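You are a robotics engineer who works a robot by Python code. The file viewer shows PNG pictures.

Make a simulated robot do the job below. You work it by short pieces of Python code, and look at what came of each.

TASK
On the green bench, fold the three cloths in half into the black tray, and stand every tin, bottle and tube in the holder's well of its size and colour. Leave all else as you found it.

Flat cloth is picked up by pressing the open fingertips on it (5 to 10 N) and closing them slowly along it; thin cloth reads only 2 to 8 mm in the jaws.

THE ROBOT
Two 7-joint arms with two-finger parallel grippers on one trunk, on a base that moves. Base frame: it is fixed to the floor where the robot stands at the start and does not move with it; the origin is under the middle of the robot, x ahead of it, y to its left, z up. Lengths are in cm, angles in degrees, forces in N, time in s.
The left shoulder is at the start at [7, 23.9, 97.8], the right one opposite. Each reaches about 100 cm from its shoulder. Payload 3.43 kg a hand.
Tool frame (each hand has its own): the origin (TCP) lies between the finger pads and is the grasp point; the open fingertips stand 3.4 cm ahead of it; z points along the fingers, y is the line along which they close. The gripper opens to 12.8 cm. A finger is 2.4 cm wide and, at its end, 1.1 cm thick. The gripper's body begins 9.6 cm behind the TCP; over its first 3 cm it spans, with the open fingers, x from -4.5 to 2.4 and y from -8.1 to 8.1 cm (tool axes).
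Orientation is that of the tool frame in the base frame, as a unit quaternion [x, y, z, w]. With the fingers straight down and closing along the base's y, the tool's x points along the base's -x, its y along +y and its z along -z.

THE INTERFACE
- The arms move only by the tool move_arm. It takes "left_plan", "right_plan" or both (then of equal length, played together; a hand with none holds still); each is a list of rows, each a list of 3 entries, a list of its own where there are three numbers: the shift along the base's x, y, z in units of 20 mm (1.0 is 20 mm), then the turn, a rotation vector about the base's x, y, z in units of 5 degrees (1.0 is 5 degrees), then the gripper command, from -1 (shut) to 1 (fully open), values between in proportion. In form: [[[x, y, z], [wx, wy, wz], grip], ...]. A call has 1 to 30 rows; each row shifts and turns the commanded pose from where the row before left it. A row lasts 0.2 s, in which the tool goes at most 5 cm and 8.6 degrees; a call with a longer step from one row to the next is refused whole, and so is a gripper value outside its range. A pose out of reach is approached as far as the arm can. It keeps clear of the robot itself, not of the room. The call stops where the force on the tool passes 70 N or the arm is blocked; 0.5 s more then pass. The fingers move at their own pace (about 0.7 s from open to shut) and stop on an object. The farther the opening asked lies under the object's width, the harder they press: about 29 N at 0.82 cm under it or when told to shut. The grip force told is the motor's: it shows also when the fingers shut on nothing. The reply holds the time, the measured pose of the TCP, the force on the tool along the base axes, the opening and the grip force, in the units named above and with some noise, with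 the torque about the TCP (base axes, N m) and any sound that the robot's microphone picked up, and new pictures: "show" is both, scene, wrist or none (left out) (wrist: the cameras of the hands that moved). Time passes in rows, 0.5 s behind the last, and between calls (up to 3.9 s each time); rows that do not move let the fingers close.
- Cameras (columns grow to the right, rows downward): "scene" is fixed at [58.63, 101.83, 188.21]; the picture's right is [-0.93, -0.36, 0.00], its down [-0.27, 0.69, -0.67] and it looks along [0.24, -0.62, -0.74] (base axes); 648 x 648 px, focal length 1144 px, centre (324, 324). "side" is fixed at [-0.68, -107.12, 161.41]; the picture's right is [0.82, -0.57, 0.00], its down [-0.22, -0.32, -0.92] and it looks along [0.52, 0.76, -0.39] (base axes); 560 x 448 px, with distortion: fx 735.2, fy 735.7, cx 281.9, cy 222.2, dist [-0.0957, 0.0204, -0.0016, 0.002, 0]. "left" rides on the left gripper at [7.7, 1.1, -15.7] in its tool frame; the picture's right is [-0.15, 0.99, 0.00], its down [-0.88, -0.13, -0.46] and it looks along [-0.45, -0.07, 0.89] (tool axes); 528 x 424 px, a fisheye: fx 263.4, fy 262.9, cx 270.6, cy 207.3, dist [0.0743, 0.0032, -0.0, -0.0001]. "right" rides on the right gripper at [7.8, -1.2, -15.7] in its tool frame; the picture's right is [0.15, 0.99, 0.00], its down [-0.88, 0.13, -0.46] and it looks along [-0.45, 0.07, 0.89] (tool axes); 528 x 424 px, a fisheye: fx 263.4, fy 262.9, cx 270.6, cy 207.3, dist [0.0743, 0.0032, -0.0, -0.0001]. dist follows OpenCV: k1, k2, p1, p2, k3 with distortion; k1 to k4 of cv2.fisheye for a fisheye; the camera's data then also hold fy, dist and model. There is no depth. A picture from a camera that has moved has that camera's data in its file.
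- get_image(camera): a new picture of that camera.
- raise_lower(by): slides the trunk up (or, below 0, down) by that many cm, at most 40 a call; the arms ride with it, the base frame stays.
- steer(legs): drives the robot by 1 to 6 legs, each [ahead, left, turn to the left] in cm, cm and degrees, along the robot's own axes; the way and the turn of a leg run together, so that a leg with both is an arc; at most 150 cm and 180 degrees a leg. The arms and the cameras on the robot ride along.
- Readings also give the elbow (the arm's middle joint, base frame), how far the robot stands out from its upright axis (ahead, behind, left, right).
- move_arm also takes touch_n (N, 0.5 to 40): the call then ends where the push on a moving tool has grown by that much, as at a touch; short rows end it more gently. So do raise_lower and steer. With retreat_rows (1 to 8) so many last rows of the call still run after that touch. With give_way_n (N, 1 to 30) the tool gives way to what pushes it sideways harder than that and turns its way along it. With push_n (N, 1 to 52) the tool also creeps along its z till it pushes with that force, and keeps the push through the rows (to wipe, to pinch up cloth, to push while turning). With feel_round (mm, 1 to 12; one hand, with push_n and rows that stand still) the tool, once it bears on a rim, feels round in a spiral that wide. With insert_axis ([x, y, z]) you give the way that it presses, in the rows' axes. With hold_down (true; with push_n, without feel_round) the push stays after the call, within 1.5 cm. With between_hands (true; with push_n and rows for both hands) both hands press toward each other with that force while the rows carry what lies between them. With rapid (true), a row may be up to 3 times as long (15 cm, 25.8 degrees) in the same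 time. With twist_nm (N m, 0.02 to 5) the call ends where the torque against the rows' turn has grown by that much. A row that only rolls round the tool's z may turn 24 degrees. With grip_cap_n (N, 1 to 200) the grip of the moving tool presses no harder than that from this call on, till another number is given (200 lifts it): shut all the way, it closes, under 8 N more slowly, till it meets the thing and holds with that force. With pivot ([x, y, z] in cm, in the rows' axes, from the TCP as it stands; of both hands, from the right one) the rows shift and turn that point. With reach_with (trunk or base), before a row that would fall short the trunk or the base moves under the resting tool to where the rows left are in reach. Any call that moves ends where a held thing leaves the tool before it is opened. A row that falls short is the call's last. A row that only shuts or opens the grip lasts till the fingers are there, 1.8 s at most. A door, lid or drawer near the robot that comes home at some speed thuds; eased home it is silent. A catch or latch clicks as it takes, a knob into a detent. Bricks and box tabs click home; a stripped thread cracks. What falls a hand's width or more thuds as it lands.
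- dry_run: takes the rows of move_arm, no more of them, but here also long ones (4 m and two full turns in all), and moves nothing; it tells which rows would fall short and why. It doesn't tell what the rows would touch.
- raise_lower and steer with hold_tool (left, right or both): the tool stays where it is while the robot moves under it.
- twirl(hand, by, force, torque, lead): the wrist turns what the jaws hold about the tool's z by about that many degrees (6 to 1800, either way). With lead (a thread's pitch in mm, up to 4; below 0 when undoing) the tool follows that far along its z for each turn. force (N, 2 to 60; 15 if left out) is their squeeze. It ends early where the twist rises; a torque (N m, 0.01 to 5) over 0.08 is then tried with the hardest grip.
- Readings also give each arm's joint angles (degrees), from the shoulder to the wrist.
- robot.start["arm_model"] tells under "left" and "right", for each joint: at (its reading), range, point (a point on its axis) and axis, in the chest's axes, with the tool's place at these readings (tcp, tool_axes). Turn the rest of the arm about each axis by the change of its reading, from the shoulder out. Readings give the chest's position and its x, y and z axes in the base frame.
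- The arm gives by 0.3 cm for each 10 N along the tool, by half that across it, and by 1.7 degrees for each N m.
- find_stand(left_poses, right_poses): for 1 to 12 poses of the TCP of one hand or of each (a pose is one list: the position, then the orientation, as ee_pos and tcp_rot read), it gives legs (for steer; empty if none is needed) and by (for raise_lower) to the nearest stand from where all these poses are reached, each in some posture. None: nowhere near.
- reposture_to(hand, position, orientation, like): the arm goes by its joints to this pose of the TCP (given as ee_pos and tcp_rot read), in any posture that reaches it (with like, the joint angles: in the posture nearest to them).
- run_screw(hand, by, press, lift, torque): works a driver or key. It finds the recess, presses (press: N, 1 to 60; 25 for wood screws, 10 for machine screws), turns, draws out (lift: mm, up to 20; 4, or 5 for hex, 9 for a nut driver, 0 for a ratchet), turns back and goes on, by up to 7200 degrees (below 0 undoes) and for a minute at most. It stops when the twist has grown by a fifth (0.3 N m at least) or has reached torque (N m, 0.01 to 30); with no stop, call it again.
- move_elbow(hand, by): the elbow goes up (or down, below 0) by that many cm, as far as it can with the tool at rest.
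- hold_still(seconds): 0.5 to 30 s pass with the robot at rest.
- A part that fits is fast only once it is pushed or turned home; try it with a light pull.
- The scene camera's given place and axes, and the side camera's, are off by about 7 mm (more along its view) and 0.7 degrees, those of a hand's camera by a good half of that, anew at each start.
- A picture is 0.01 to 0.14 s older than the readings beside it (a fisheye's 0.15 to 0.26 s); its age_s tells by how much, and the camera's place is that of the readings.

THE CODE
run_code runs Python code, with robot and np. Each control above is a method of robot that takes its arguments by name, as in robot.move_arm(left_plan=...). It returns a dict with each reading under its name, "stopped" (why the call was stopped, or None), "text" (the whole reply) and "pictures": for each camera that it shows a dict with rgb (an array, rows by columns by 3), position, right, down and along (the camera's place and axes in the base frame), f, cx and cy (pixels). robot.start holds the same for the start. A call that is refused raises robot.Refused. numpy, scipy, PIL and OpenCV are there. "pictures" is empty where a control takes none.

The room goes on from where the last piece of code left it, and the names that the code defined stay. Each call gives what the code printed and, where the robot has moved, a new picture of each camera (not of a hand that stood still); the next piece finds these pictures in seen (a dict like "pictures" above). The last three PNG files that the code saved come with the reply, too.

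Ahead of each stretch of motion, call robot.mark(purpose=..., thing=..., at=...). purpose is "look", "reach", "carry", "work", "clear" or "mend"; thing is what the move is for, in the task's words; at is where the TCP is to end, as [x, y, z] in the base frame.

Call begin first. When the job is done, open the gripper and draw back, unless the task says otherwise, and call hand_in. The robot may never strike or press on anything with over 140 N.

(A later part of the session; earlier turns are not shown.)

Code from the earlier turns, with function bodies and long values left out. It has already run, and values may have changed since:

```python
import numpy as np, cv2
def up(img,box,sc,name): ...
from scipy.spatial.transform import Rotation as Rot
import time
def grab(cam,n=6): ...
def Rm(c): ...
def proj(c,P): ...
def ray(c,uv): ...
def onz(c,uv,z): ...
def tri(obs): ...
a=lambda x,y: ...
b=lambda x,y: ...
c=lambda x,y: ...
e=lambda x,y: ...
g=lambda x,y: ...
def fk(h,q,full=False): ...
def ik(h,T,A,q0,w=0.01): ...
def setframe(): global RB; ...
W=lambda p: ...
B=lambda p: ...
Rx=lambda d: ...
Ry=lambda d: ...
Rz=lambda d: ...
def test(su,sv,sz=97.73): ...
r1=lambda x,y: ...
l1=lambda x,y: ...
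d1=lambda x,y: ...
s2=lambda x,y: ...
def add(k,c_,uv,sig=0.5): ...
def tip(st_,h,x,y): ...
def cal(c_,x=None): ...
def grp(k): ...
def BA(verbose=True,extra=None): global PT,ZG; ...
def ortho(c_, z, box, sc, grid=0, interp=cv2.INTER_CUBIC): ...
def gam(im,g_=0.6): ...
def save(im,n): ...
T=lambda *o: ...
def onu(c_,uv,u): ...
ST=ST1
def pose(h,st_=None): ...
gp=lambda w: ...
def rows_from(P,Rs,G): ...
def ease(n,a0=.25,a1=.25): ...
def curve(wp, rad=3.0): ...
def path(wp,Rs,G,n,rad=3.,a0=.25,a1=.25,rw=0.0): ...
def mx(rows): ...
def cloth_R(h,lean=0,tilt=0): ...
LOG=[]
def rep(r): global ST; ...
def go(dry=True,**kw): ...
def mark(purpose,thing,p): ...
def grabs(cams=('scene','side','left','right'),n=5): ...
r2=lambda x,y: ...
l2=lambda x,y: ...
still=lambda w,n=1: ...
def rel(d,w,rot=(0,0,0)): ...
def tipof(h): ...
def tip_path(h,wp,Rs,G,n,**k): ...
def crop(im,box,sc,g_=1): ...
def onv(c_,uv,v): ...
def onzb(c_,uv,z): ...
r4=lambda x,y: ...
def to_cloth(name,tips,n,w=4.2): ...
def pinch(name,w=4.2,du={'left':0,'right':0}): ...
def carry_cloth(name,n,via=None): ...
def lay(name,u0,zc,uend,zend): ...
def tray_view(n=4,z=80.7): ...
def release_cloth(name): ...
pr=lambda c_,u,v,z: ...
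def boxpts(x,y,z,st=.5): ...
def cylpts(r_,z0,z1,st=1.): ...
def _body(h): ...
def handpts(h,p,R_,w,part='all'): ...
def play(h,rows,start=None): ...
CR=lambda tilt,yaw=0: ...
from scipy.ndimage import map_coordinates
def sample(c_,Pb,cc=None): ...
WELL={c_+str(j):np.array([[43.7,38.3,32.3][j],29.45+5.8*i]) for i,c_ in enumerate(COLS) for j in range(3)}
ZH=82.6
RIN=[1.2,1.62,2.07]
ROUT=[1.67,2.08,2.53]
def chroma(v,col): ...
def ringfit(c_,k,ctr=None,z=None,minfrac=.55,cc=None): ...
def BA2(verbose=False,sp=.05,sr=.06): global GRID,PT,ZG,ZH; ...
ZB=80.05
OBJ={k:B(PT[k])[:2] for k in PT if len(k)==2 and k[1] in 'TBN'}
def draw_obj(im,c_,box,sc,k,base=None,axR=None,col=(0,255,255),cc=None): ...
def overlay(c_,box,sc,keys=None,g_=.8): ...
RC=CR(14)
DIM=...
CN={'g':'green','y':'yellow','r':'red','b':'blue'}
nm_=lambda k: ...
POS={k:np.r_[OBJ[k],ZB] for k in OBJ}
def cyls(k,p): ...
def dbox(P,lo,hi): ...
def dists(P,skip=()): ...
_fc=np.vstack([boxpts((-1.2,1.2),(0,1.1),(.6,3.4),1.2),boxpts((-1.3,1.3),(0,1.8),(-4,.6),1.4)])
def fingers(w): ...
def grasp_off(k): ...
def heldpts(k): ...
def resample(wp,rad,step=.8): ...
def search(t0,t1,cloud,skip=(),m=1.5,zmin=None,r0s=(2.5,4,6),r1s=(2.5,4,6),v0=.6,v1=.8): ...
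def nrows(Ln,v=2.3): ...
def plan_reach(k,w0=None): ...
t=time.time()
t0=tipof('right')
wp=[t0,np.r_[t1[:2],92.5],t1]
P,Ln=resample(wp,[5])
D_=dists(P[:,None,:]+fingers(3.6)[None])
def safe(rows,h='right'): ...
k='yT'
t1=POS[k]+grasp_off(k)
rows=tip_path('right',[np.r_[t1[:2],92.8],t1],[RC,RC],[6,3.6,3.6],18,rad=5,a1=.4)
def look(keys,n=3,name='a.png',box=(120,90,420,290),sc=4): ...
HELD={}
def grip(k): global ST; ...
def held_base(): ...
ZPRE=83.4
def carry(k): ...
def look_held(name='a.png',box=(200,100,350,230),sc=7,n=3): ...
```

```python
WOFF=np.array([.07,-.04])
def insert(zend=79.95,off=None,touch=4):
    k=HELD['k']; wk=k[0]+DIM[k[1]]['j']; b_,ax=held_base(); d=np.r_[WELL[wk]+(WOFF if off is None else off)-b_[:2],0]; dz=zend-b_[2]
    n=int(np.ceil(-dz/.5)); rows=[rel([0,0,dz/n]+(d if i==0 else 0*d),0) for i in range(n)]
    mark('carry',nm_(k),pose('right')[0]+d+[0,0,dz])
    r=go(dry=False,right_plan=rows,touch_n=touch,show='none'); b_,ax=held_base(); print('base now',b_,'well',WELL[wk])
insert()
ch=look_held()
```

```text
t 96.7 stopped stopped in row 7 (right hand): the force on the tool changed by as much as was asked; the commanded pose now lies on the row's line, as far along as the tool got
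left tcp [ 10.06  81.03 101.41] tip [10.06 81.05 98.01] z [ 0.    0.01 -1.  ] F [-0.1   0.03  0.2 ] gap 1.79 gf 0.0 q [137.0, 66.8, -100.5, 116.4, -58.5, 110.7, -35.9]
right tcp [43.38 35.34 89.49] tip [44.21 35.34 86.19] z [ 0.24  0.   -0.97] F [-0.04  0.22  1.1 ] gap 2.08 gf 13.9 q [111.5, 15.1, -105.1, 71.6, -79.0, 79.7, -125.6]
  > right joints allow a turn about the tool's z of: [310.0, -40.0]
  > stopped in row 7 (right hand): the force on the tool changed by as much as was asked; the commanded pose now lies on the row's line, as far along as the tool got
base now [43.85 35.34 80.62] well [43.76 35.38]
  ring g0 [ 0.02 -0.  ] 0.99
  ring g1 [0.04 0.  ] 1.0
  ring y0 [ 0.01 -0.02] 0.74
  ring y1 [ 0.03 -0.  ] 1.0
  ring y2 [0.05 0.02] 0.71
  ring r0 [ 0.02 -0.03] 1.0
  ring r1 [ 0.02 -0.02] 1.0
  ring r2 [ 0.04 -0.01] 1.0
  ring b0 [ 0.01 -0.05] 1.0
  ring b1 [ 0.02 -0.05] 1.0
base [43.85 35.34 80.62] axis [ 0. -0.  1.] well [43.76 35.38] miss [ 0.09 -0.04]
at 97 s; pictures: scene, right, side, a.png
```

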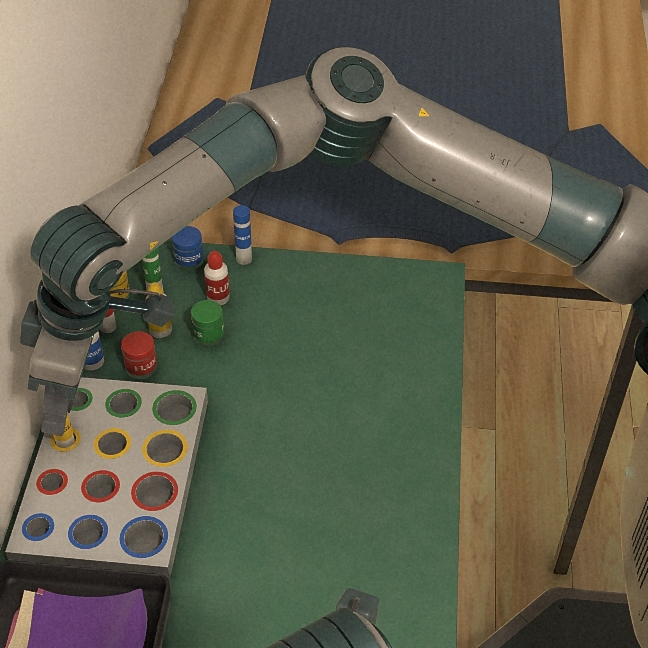

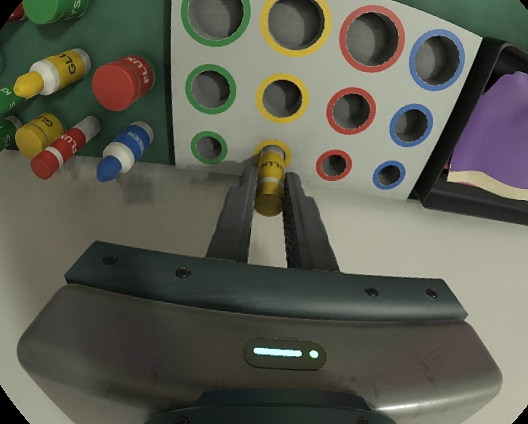

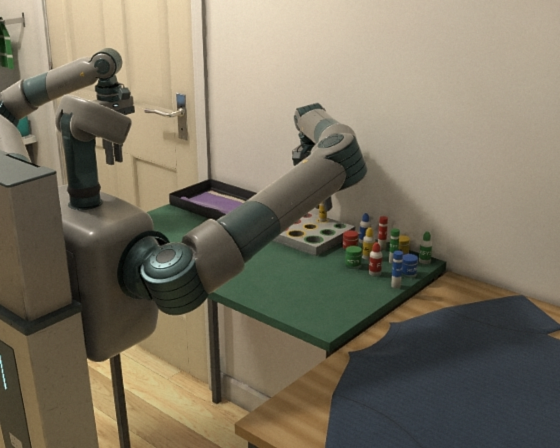

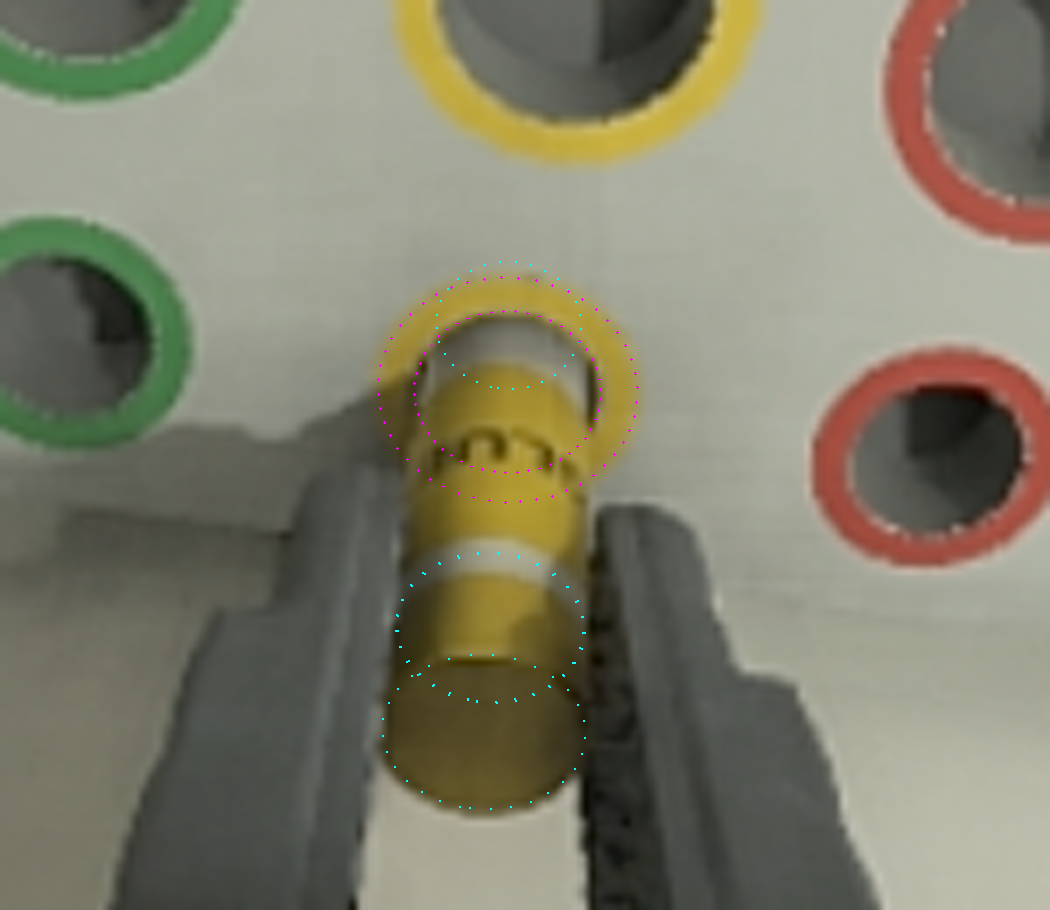

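```python
ZF=80.6; WOFF=np.array([.04,-.02])
def release_and_reach(k2):
    k=HELD['k']; b_,ax=held_base(); POS[k]=np.r_[b_[:2],ZF]; w0=DIM[k[1]]['w']; w=DIM[k2[1]]['w']
    mark('clear',nm_(k),pose('right')[0])
    r=robot.move_arm(right_plan=still(w0,1),show='none')
    global ST
    ST=r; LOG.append(r); print('open',r['right_finger_gap'],r['stopped']); assert r['right_finger_gap']>w0-.5
    wp,rad,Ln=plan_reach(k2,w0)
    G=[w0,w0]+[w]*(len(wp)-2)
    rows=tip_path('right',wp[1:],[RC]*(len(wp)-1),G,nrows(Ln,2.5),rad=rad,a0=.3,a1=.4); safe(rows); print(mx(rows),len(rows))
    mark('reach',nm_(k2),wp[-1]-RC[:,2]*3.4)
    r=go(right_plan=rows,show='none'); print('target',wp[-1])
release_and_reach('bT')
cg=look([k for k in POS if np.linalg.norm(POS[k]-POS['bT'])<12],box=(170,100,400,270),sc=5)
```

```text
open 3.58 None
reach bT [[44.2, 35.3, 86.2], [44.2, 35.3, 91.7], [28.8, 2.0, 91.7], [28.8, 2.0, 85.6]] [2.5 4. ] 45.9 {'yT': 0.76, 'bT': 0.76}
(np.float64(2.81), np.float64(0.1)) 21
t 102.6 stopped None
left tcp [ 10.05  80.94 101.46] tip [10.06 80.96 98.06] z [ 0.    0.01 -1.  ] F [-0.09  0.44  0.2 ] gap 1.79 gf 0.0 q [136.8, 66.9, -100.6, 116.4, -58.6, 110.6, -36.1]
right tcp [27.97  2.01 88.96] tip [28.79  2.01 85.66] z [ 0.24 -0.   -0.97] F [0. 0. 1.] gap 3.58 gf 0.0 q [120.0, 62.3, -107.6, 106.5, -83.9, 84.7, -136.9]
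  > right joints allow a turn about the tool's z of: [310.0, -30.0]
target [28.76  1.99 85.6 ]
at 103 s; pictures: scene, right, side, a.png
```

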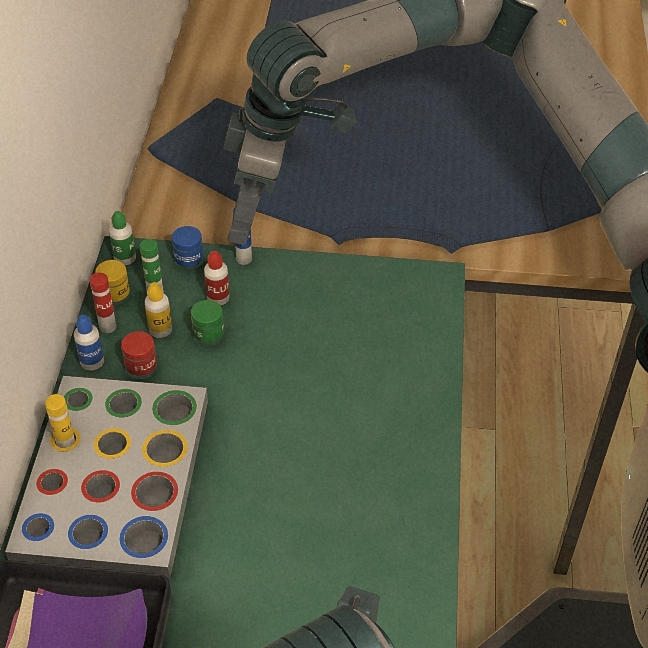

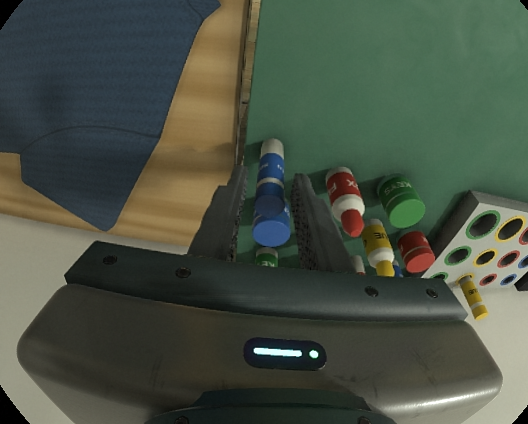

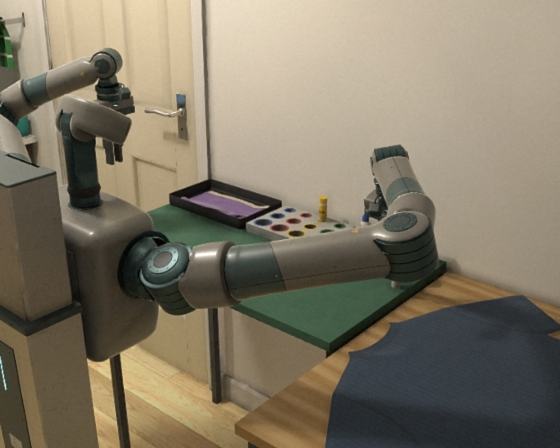

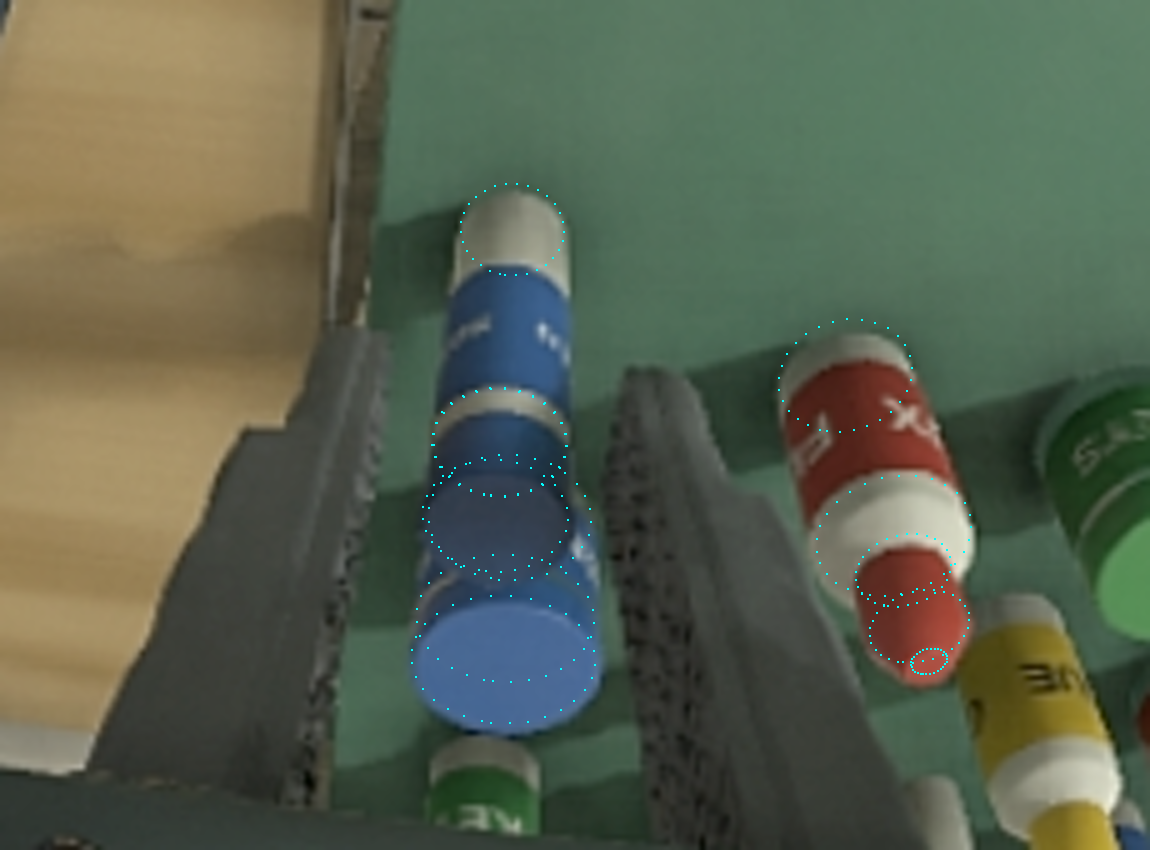

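```python
def contour(k,base,camp):
    # points and their outward neighbours on clear edges of the container as seen from camp
    a0=np.arctan2(camp[1]-base[1],camp[0]-base[0]); P=[];Q=[]
    def arc(z,r_,lo,hi,n,dz=0):
        for a_ in np.radians(np.linspace(lo,hi,n))+a0:
            e_=np.array([np.cos(a_),np.sin(a_),0]); P.append(base+e_*r_+[0,0,z]); Q.append(base+e_*(r_+.1)+[0,0,z])
    def side(z0,z1,r_,n):
        da=np.arccos(r_/np.linalg.norm(camp[:2]-base[:2]))
        for sg in(1,-1):
            e_=np.array([np.cos(a0+sg*da),np.sin(a0+sg*da),0])
            for z in np.linspace(z0,z1,n): P.append(base+e_*r_+[0,0,z]); Q.append(base+e_*(r_+.1)+[0,0,z])
    if k[1]=='T': arc(0.03,.98,-70,70,16); side(.2,5,1.0,12); arc(8.75,1.04,0,345,24)
    if k[1]=='B': arc(0.08,1.36,-70,70,16); side(.3,3,1.41,10); arc(4.95,1.41,-50,50,10); arc(6.1,.86,-70,70,10)
    if k[1]=='N': arc(4.5,1.85,0,350,36); side(.7,2.5,1.8,6)
    return np.array(P),np.array(Q)
def objfit(c_,k,base,rng=.36):
    cc=cal(c_); camp=B(cc['position']); P,Q=contour(k,np.array(base),camp); im=np.sqrt(c_['rgb'].astype(np.float32))
    best=(-1,None); g_=np.arange(-rng,rng+.001,.03)
    for du in g_:
        for dv in g_:
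            p=proj(cc,W(P+[du,dv,0]))-.5; q=proj(cc,W(Q+[du,dv,0]))-.5; n_=q-p; n_/=np.linalg.norm(n_,axis=1,keepdims=True)
            pts_=np.vstack([p+n_*.8,p-n_*.8]); v=np.stack([map_coordinates(im[:,:,j],[pts_[:,1],pts_[:,0]],order=1) for j in range(3)],1)
            sc=np.linalg.norm(v[:len(p)]-v[len(p):],axis=1).sum()
            if sc>best[0]: best=(sc,np.array([du,dv]))
    return best[1]
print('held yT',objfit(ch,'yT',POS['yT']))
for k in['bT','rB','gN','bN']: print(k,objfit(cg,k,POS[k]))
POS['bT'][:2]+=objfit(cg,'bT',POS['bT'])
grip('bT'); carry('bT'); ch=look_held(); print('held fit',objfit(ch,'bT',held_base()[0]))
```

```text
held yT [0.09 0.  ]
bT [0.18 0.12]
rB [0.15 0.09]
gN [0.24 0.15]
bN [0.24 0.18]
grip bT t 103.5 gap 2.1 gf 11.0 F [-0.13 -0.48  1.  ] None
  offset in tool [1.52 0.05 8.75] axis [-0.24  0.   -0.97]
carry bT [[28.8, 2.1, 85.6], [28.8, 2.1, 95.6], [43.9, 47.0, 95.6], [43.9, 47.0, 89.0]] [6 4] 60.2 {'rB': 1.65, 'holder': 0.71}
(np.float64(2.77), np.float64(0.09)) 28
t 110.3 stopped None
left tcp [ 10.06  81.02 101.42] tip [10.06 81.04 98.02] z [ 0.    0.01 -1.  ] F [-0.4  -0.31  0.4 ] gap 1.79 gf 0.0 q [136.9, 66.8, -100.5, 116.6, -58.5, 110.7, -35.8]
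right tcp [43.12 46.94 92.22] tip [43.96 46.95 88.92] z [ 0.24  0.   -0.97] F [ 0.19 -0.05  0.6 ] gap 2.08 gf 14.0 q [112.2, 0.4, -103.5, 57.6, -76.1, 82.9, -124.3]
  > right joints allow a turn about the tool's z of: [310.0, -40.0]
  ring y0 [ 0.09 -0.13] 0.82
  ring y1 [ 0.03 -0.07] 1.0
  ring r0 [ 0.02 -0.08] 1.0
  ring r1 [ 0.03 -0.08] 1.0
  ring r2 [ 0.03 -0.07] 0.65
  ring b0 [ 0.01 -0.1 ] 0.64
  ring b1 [ 0.02 -0.08] 1.0
  ring b2 [ 0.04 -0.07] 0.76
base [43.79 46.95 83.37] axis [-0.01 -0.    1.  ] well [43.75 46.98] miss [ 0.04 -0.03]
held fit [-0.21 -0.03]
at 110 s; pictures: scene, right, side, a.png
```

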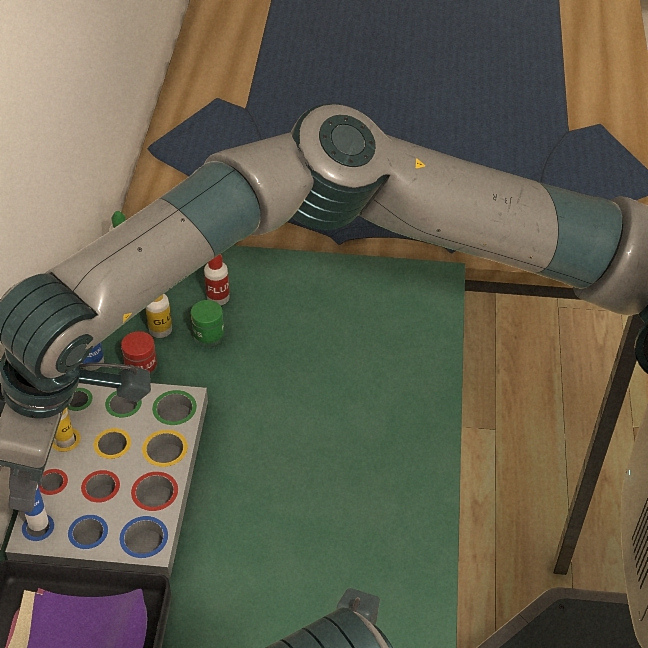

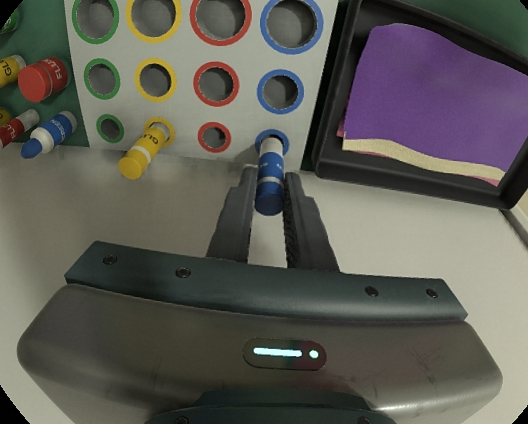

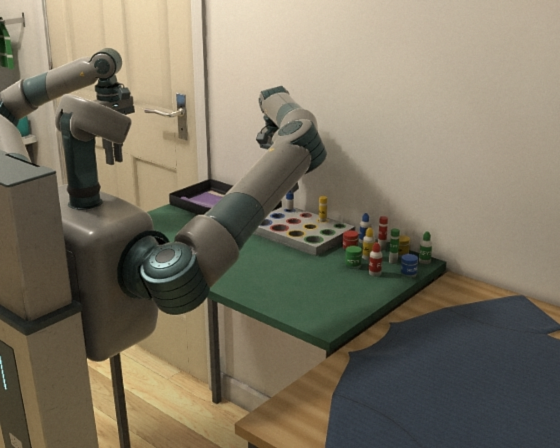

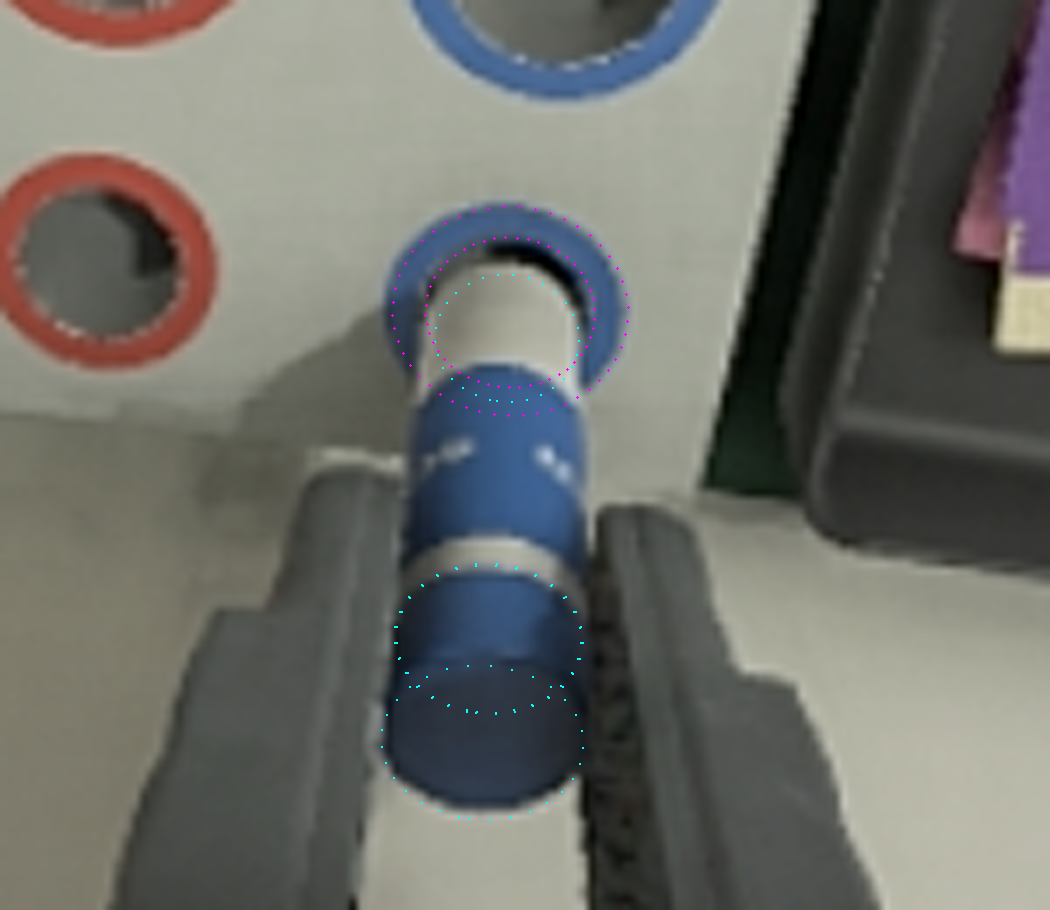

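```python
def settled(n=3,skip=4):
    for i in range(skip): robot.get_image(camera='right')
    c_=grab('right',n); c_['name']='right'; return c_
c_=settled(); print(B(c_['position']),B(ch['position']))
for w_ in['r0','r1','b1','y1']: o=ringfit(c_,w_); print(w_,o[0]-WELL[w_])
print(objfit(c_,'bT',held_base()[0]))
def fix_held(d):
    p,R_=pose('right'); HELD['o']=HELD['o']+R_.T@np.r_[d,0]
fix_held([-.17,-.04])
insert(zend=80.3,off=np.array([.02,-.07]))
```

```text
[ 31.73  45.87 105.61] [ 31.73  45.87 105.61]
r0 [ 0.02 -0.08]
r1 [ 0.03 -0.08]
b1 [ 0.02 -0.08]
y1 [ 0.03 -0.07]
[-0.21 -0.03]
t 112.5 stopped stopped in row 7 (right hand): the force on the tool changed by as much as was asked; the commanded pose now lies on the row's line, as far along as the tool got
left tcp [ 10.06  81.03 101.41] tip [10.06 81.05 98.01] z [ 0.    0.01 -1.  ] F [ 0.11 -0.34  0.3 ] gap 1.79 gf 0.0 q [136.9, 66.8, -100.5, 116.5, -58.5, 110.7, -35.9]
right tcp [43.3  46.91 89.49] tip [44.14 46.91 86.19] z [ 0.25 -0.   -0.97] F [ 0.14 -0.25  1.3 ] gap 2.08 gf 14.4 q [110.3, 0.9, -104.2, 59.3, -77.6, 80.9, -123.1]
  > right joints allow a turn about the tool's z of: [310.0, -40.0]
  > stopped in row 7 (right hand): the force on the tool changed by as much as was asked; the commanded pose now lies on the row's line, as far along as the tool got
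base now [43.81 46.87 80.64] well [43.75 46.98]
at 112 s; pictures: scene, right, side
```

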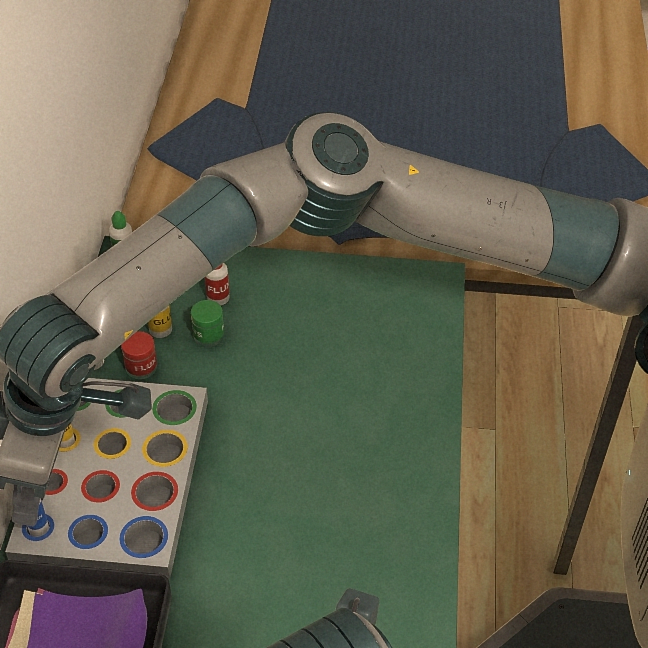

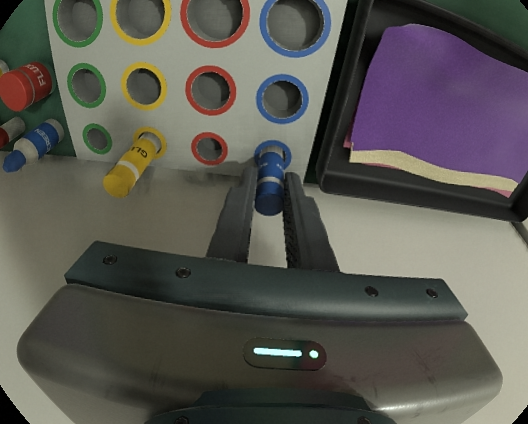

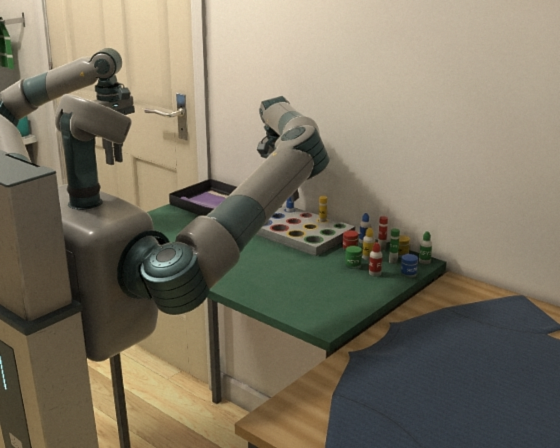

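```python
release_and_reach('bB')
cg=look([k for k in POS if np.linalg.norm(POS[k]-POS['bB'])<9],box=(190,100,370,270),sc=6); print(objfit(cg,'bB',POS['bB']))
```

```text
open 3.58 None
reach bB [[44.1, 47.0, 86.2], [44.1, 47.0, 91.7], [44.5, 21.7, 91.7], [44.5, 21.7, 83.1]] [2.5 6. ] 36.1 {'bB': 0.38, 'rT': 0.92, 'bT': 0.69, 'holder': 1.31}
(np.float64(2.74), np.float64(0.07)) 17
t 116.9 stopped None
left tcp [ 10.06  81.01 101.42] tip [10.07 81.03 98.02] z [ 0.    0.01 -1.  ] F [0.12 0.07 0.4 ] gap 1.79 gf 0.0 q [136.9, 66.9, -100.6, 116.6, -58.6, 110.7, -36.0]
right tcp [43.71 21.66 86.47] tip [44.55 21.66 83.17] z [ 0.25 -0.   -0.97] F [ 0.19 -0.05  0.5 ] gap 4.18 gf 0.0 q [109.9, 29.8, -106.5, 78.7, -82.4, 77.4, -133.0]
  > right joints allow a turn about the tool's z of: [310.0, -30.0]
target [44.54 21.7  83.1 ]
[-0.12  0.  ]
at 117 s; pictures: scene, right, side, a.png
```

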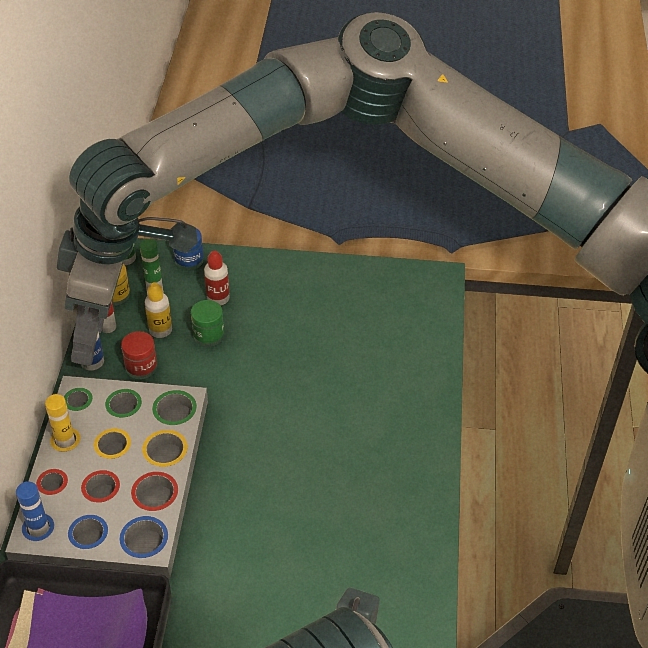

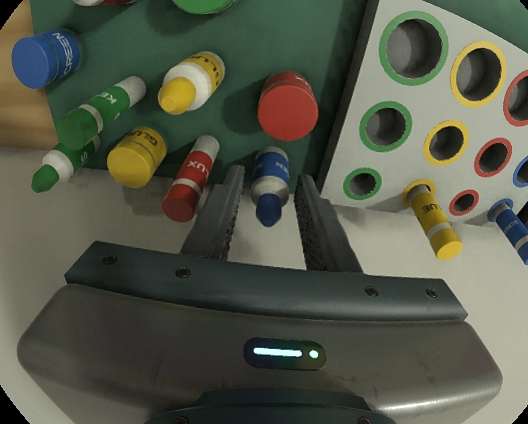

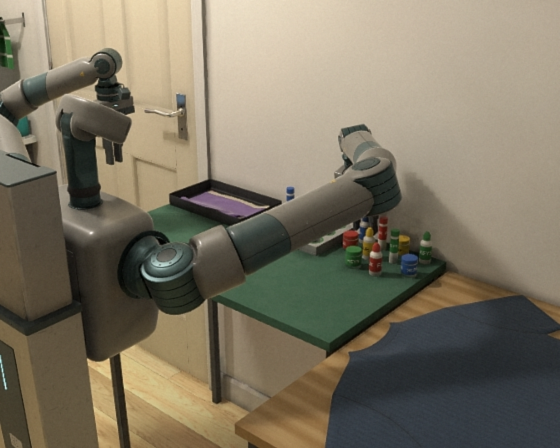

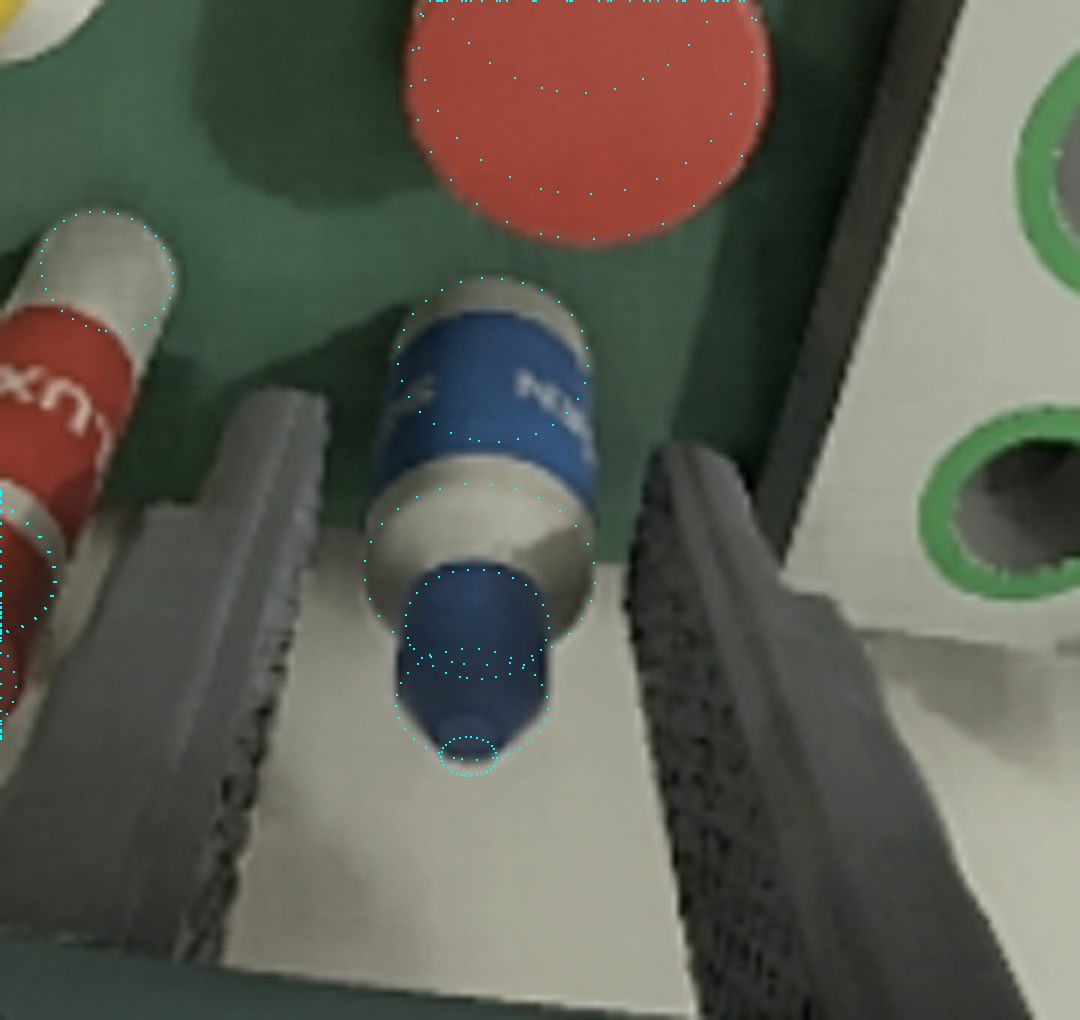

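```python
POS['bB'][:2]+=[-.07,0]
grip('bB'); carry('bB'); ch=look_held(box=(200,110,350,240)); print('held fit',objfit(ch,'bB',held_base()[0]))
```

```text
grip bB t 118.1 gap 2.75 gf 13.2 F [-0.25 -0.14  0.6 ] None
  offset in tool [ 1.08 -0.04  6.35] axis [-0.24  0.   -0.97]
carry bB [[44.5, 21.7, 83.2], [44.5, 21.7, 89.1], [39.2, 33.8, 89.1], [38.7, 47.0, 89.1], [38.7, 47.0, 86.5]] [ 5.  12.   2.2] 32.1 {'rT': 1.63, 'yT': 1.53, 'holder': 0.77}
(np.float64(2.3), np.float64(0.18)) 18
t 122.2 stopped None
left tcp [ 10.06  81.03 101.42] tip [10.06 81.05 98.02] z [ 0.    0.01 -1.  ] F [ 0.35  0.53 -0.1 ] gap 1.79 gf 0.0 q [137.0, 66.8, -100.5, 116.5, -58.5, 110.7, -35.9]
right tcp [37.87 46.97 89.72] tip [38.71 46.96 86.42] z [ 0.25 -0.   -0.97] F [ 0.02 -0.32  0.4 ] gap 2.75 gf 12.7 q [112.7, 5.2, -103.1, 74.2, -78.6, 80.5, -112.6]
  > right joints allow a turn about the tool's z of: [300.0, -60.0]
  ring y0 [0.01 0.04] 0.71
  ring y1 [-0.02  0.05] 1.0
  ring r0 [-0.04  0.03] 0.74
  ring r1 [-0.01  0.03] 1.0
  ring r2 [0.02 0.04] 1.0
  ring b1 [-0.02 -0.  ] 0.75
  ring b2 [0.01 0.01] 1.0
base [38.39 46.96 83.3 ] axis [-0.01  0.    1.  ] well [38.35 46.98] miss [ 0.05 -0.02]
held fit [-0.03  0.03]
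at 122 s; pictures: scene, right, side, a.png
```

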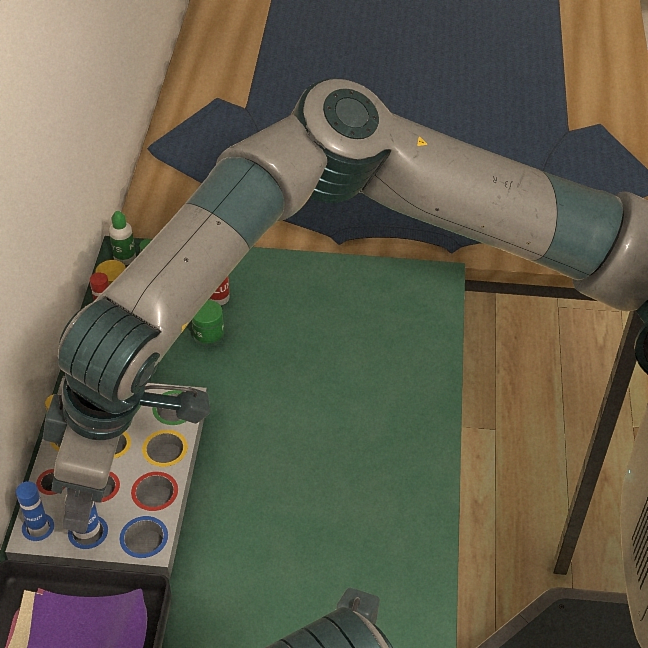

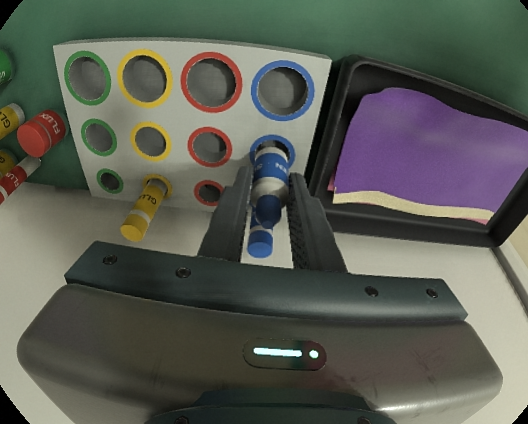

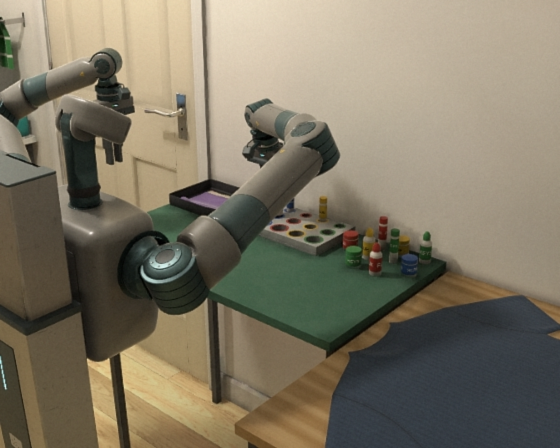

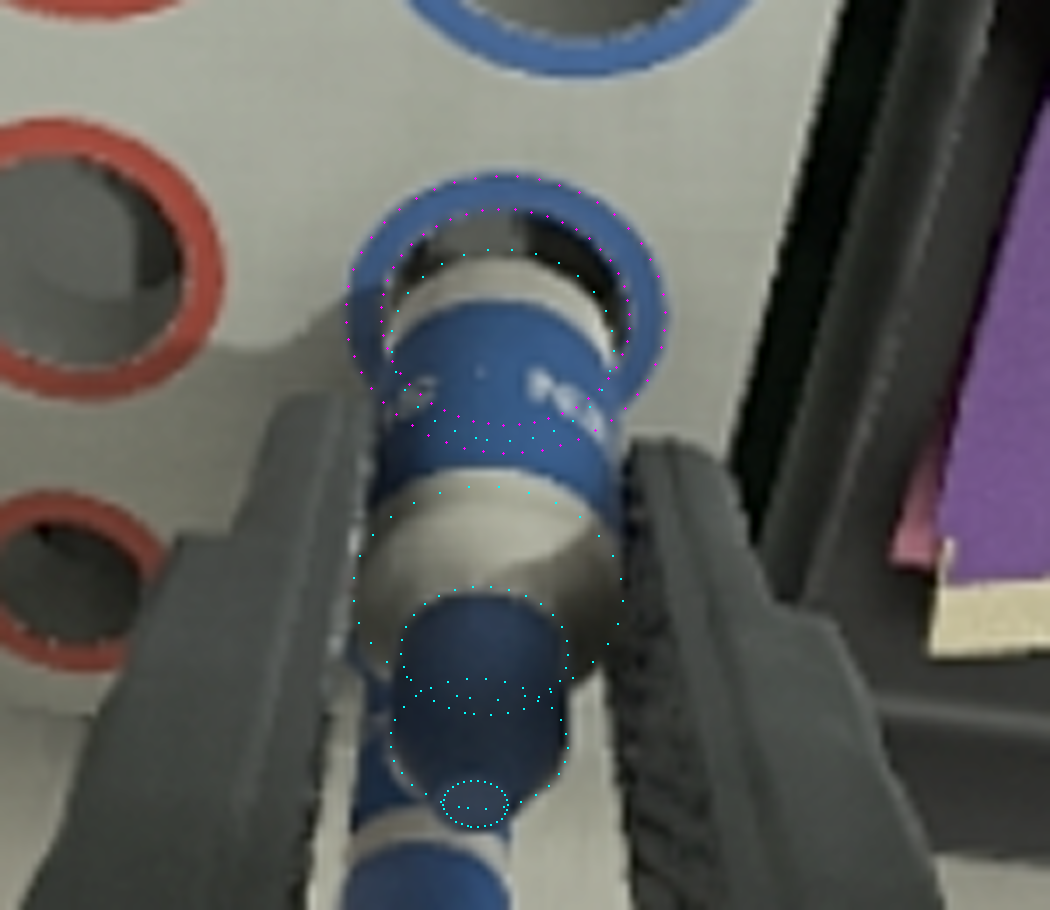

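```python
def rep(r):
    global ST
    ST=r; LOG.append(r); h='right'
    p,R_=pose(h); print('t',r['time_s'],'tip',p+R_[:,2]*3.4,'F',np.array(r[h+'_ft_force'])@RB,'gap',r[h+'_finger_gap'],'gf',r[h+'_grip_force'],'| stopped:',(r['stopped'] or '')[:90])
    known=('time_s','left','right','trunk','robot x','stands','chest','stopped in')
    for ln in r['text'].split('\n'):
        if not ln.startswith(known): print('  >',ln)
def put_next(k2,off=(0,0)):
    insert(zend=80.3,off=np.array(off,float)); assert held_base()[0][2]<80.85,'not down'
    release_and_reach(k2)
    c_=look([k for k in POS if np.linalg.norm(POS[k]-POS[k2])<9],box=(190,100,370,270),sc=5); print('fit',objfit(c_,k2,POS[k2])); return c_
cg=put_next('rT',(-.02,0))
```

```text
t 124.3 tip [38.59 46.97 83.76] F [ 0.07 -0.12  1.4 ] gap 2.75 gf 13.4 | stopped: stopped in row 7 (right hand): the force on the tool changed by as much as was asked; the 
base now [38.27 46.97 80.64] well [38.35 46.98]
open 4.16 None
reach rT [[38.6, 46.9, 83.7], [38.6, 46.9, 91.1], [44.0, 15.9, 91.1], [44.0, 15.9, 85.6]] [4.  2.5] 41.9 {'bB': 0.35, 'rT': 0.78, 'yN': 1.18, 'holder': 0.75, 'tray': 0.57}
(np.float64(2.84), np.float64(0.1)) 19
t 129.1 tip [44.03 15.89 85.65] F [0. 0. 1.] gap 3.55 gf 0.1 | stopped: 
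target [44.03 15.86 85.6 ]
fit [0. 0.]
at 129 s; pictures: scene, right, side, a.png
```

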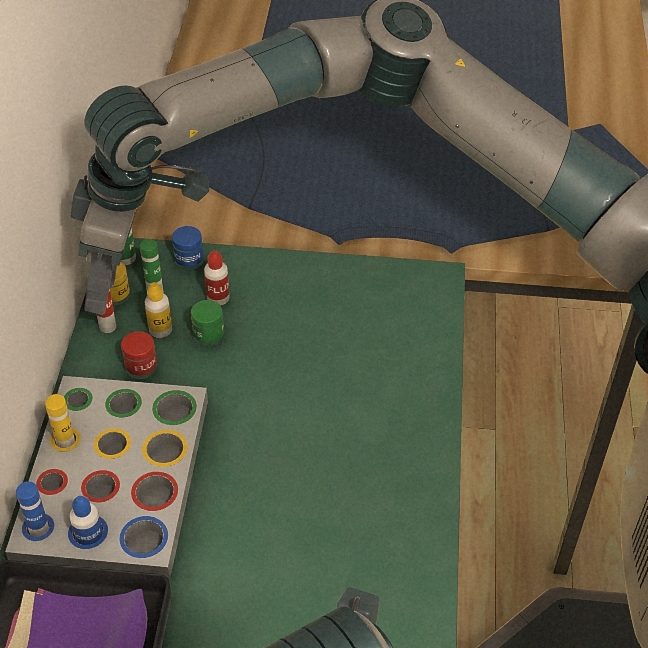

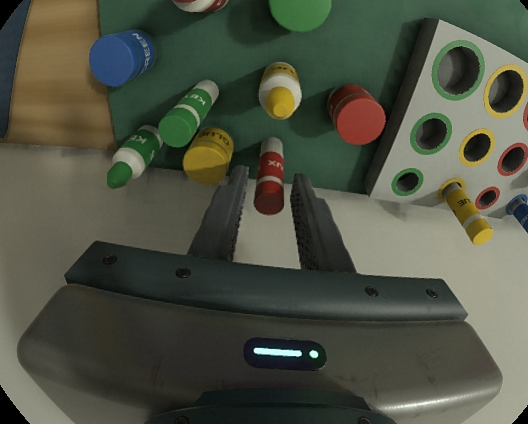

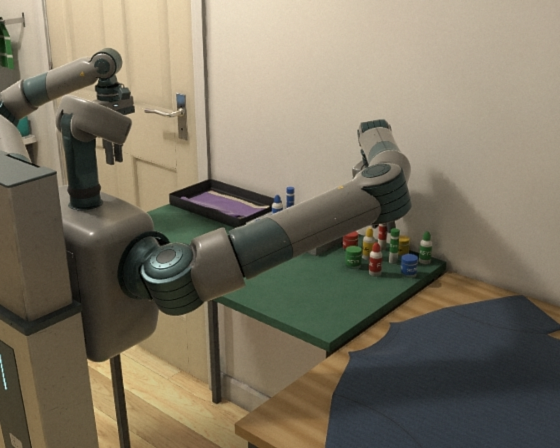

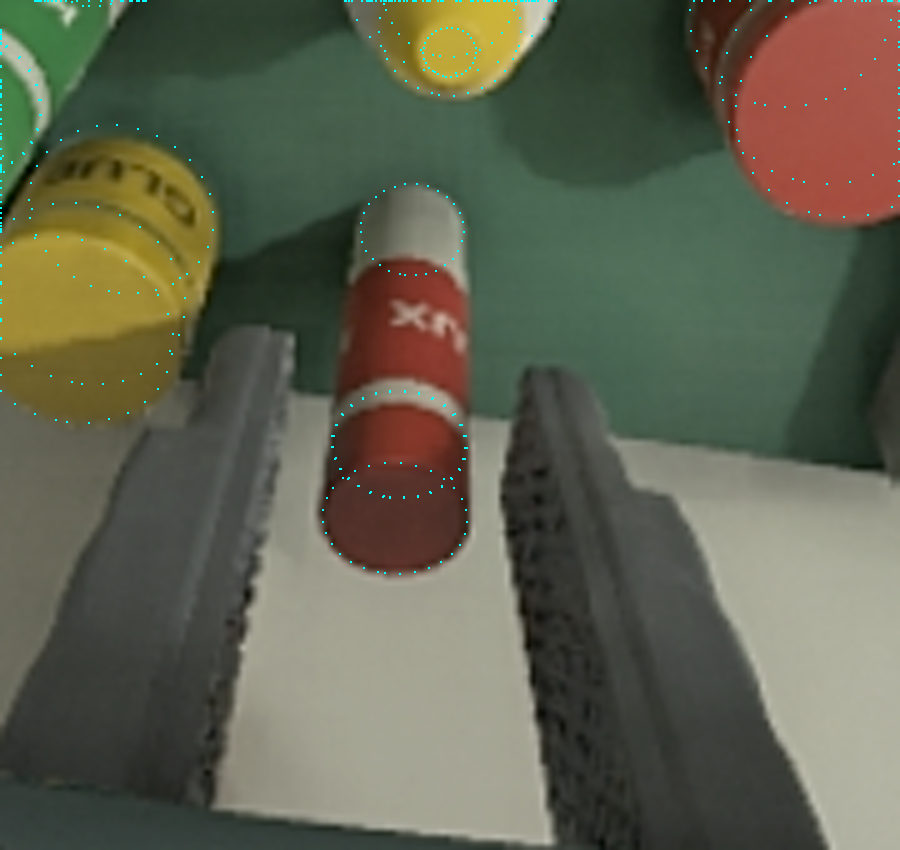

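```python
def take(k,d=(0,0)):
    POS[k][:2]+=np.array(d); grip(k); carry(k)
    c_=look_held(box=(200,110,350,240),sc=6); print('held fit',objfit(c_,k,held_base()[0])); return c_
ch=take('rT')
```

```text
grip rT t 130.3 gap 2.1 gf 13.4 F [0.05 0.19 0.9 ] None
  offset in tool [ 1.73 -0.04  8.74] axis [-0.24 -0.   -0.97]
carry rT [[44.0, 15.9, 85.6], [44.0, 15.9, 91.6], [37.1, 33.6, 91.6], [44.1, 41.2, 91.6], [44.1, 41.2, 89.0]] [ 5.  12.   2.2] 33.8 {'rN': 1.51, 'holder': 0.75}
(np.float64(2.29), np.float64(0.05)) 19
t 134.5 tip [44.13 41.17 88.99] F [-0.02  0.32  0.7 ] gap 2.1 gf 13.2 | stopped: 
  ring g0 [-0.03  0.01] 1.0
  ring g1 [0.03 0.03] 1.0
  ring y0 [-0.03 -0.02] 0.82
  ring y1 [ 0.02 -0.03] 1.0
  ring y2 [ 0.08 -0.02] 0.62
  ring r0 [-0.04 -0.11] 0.64
  ring r1 [ 0.02 -0.08] 1.0
  ring r2 [ 0.08 -0.08] 0.74
  ring b0 [-0.02 -0.15] 0.78
  ring b1 [ 0.02 -0.15] 0.61
  ring b2 [ 0.08 -0.13] 1.0
base [43.74 41.19 83.39] axis [-0. -0.  1.] well [43.75 41.18] miss [-0.02  0.01]
held fit [ 0.03 -0.03]
at 134 s; pictures: scene, right, side, a.png
```

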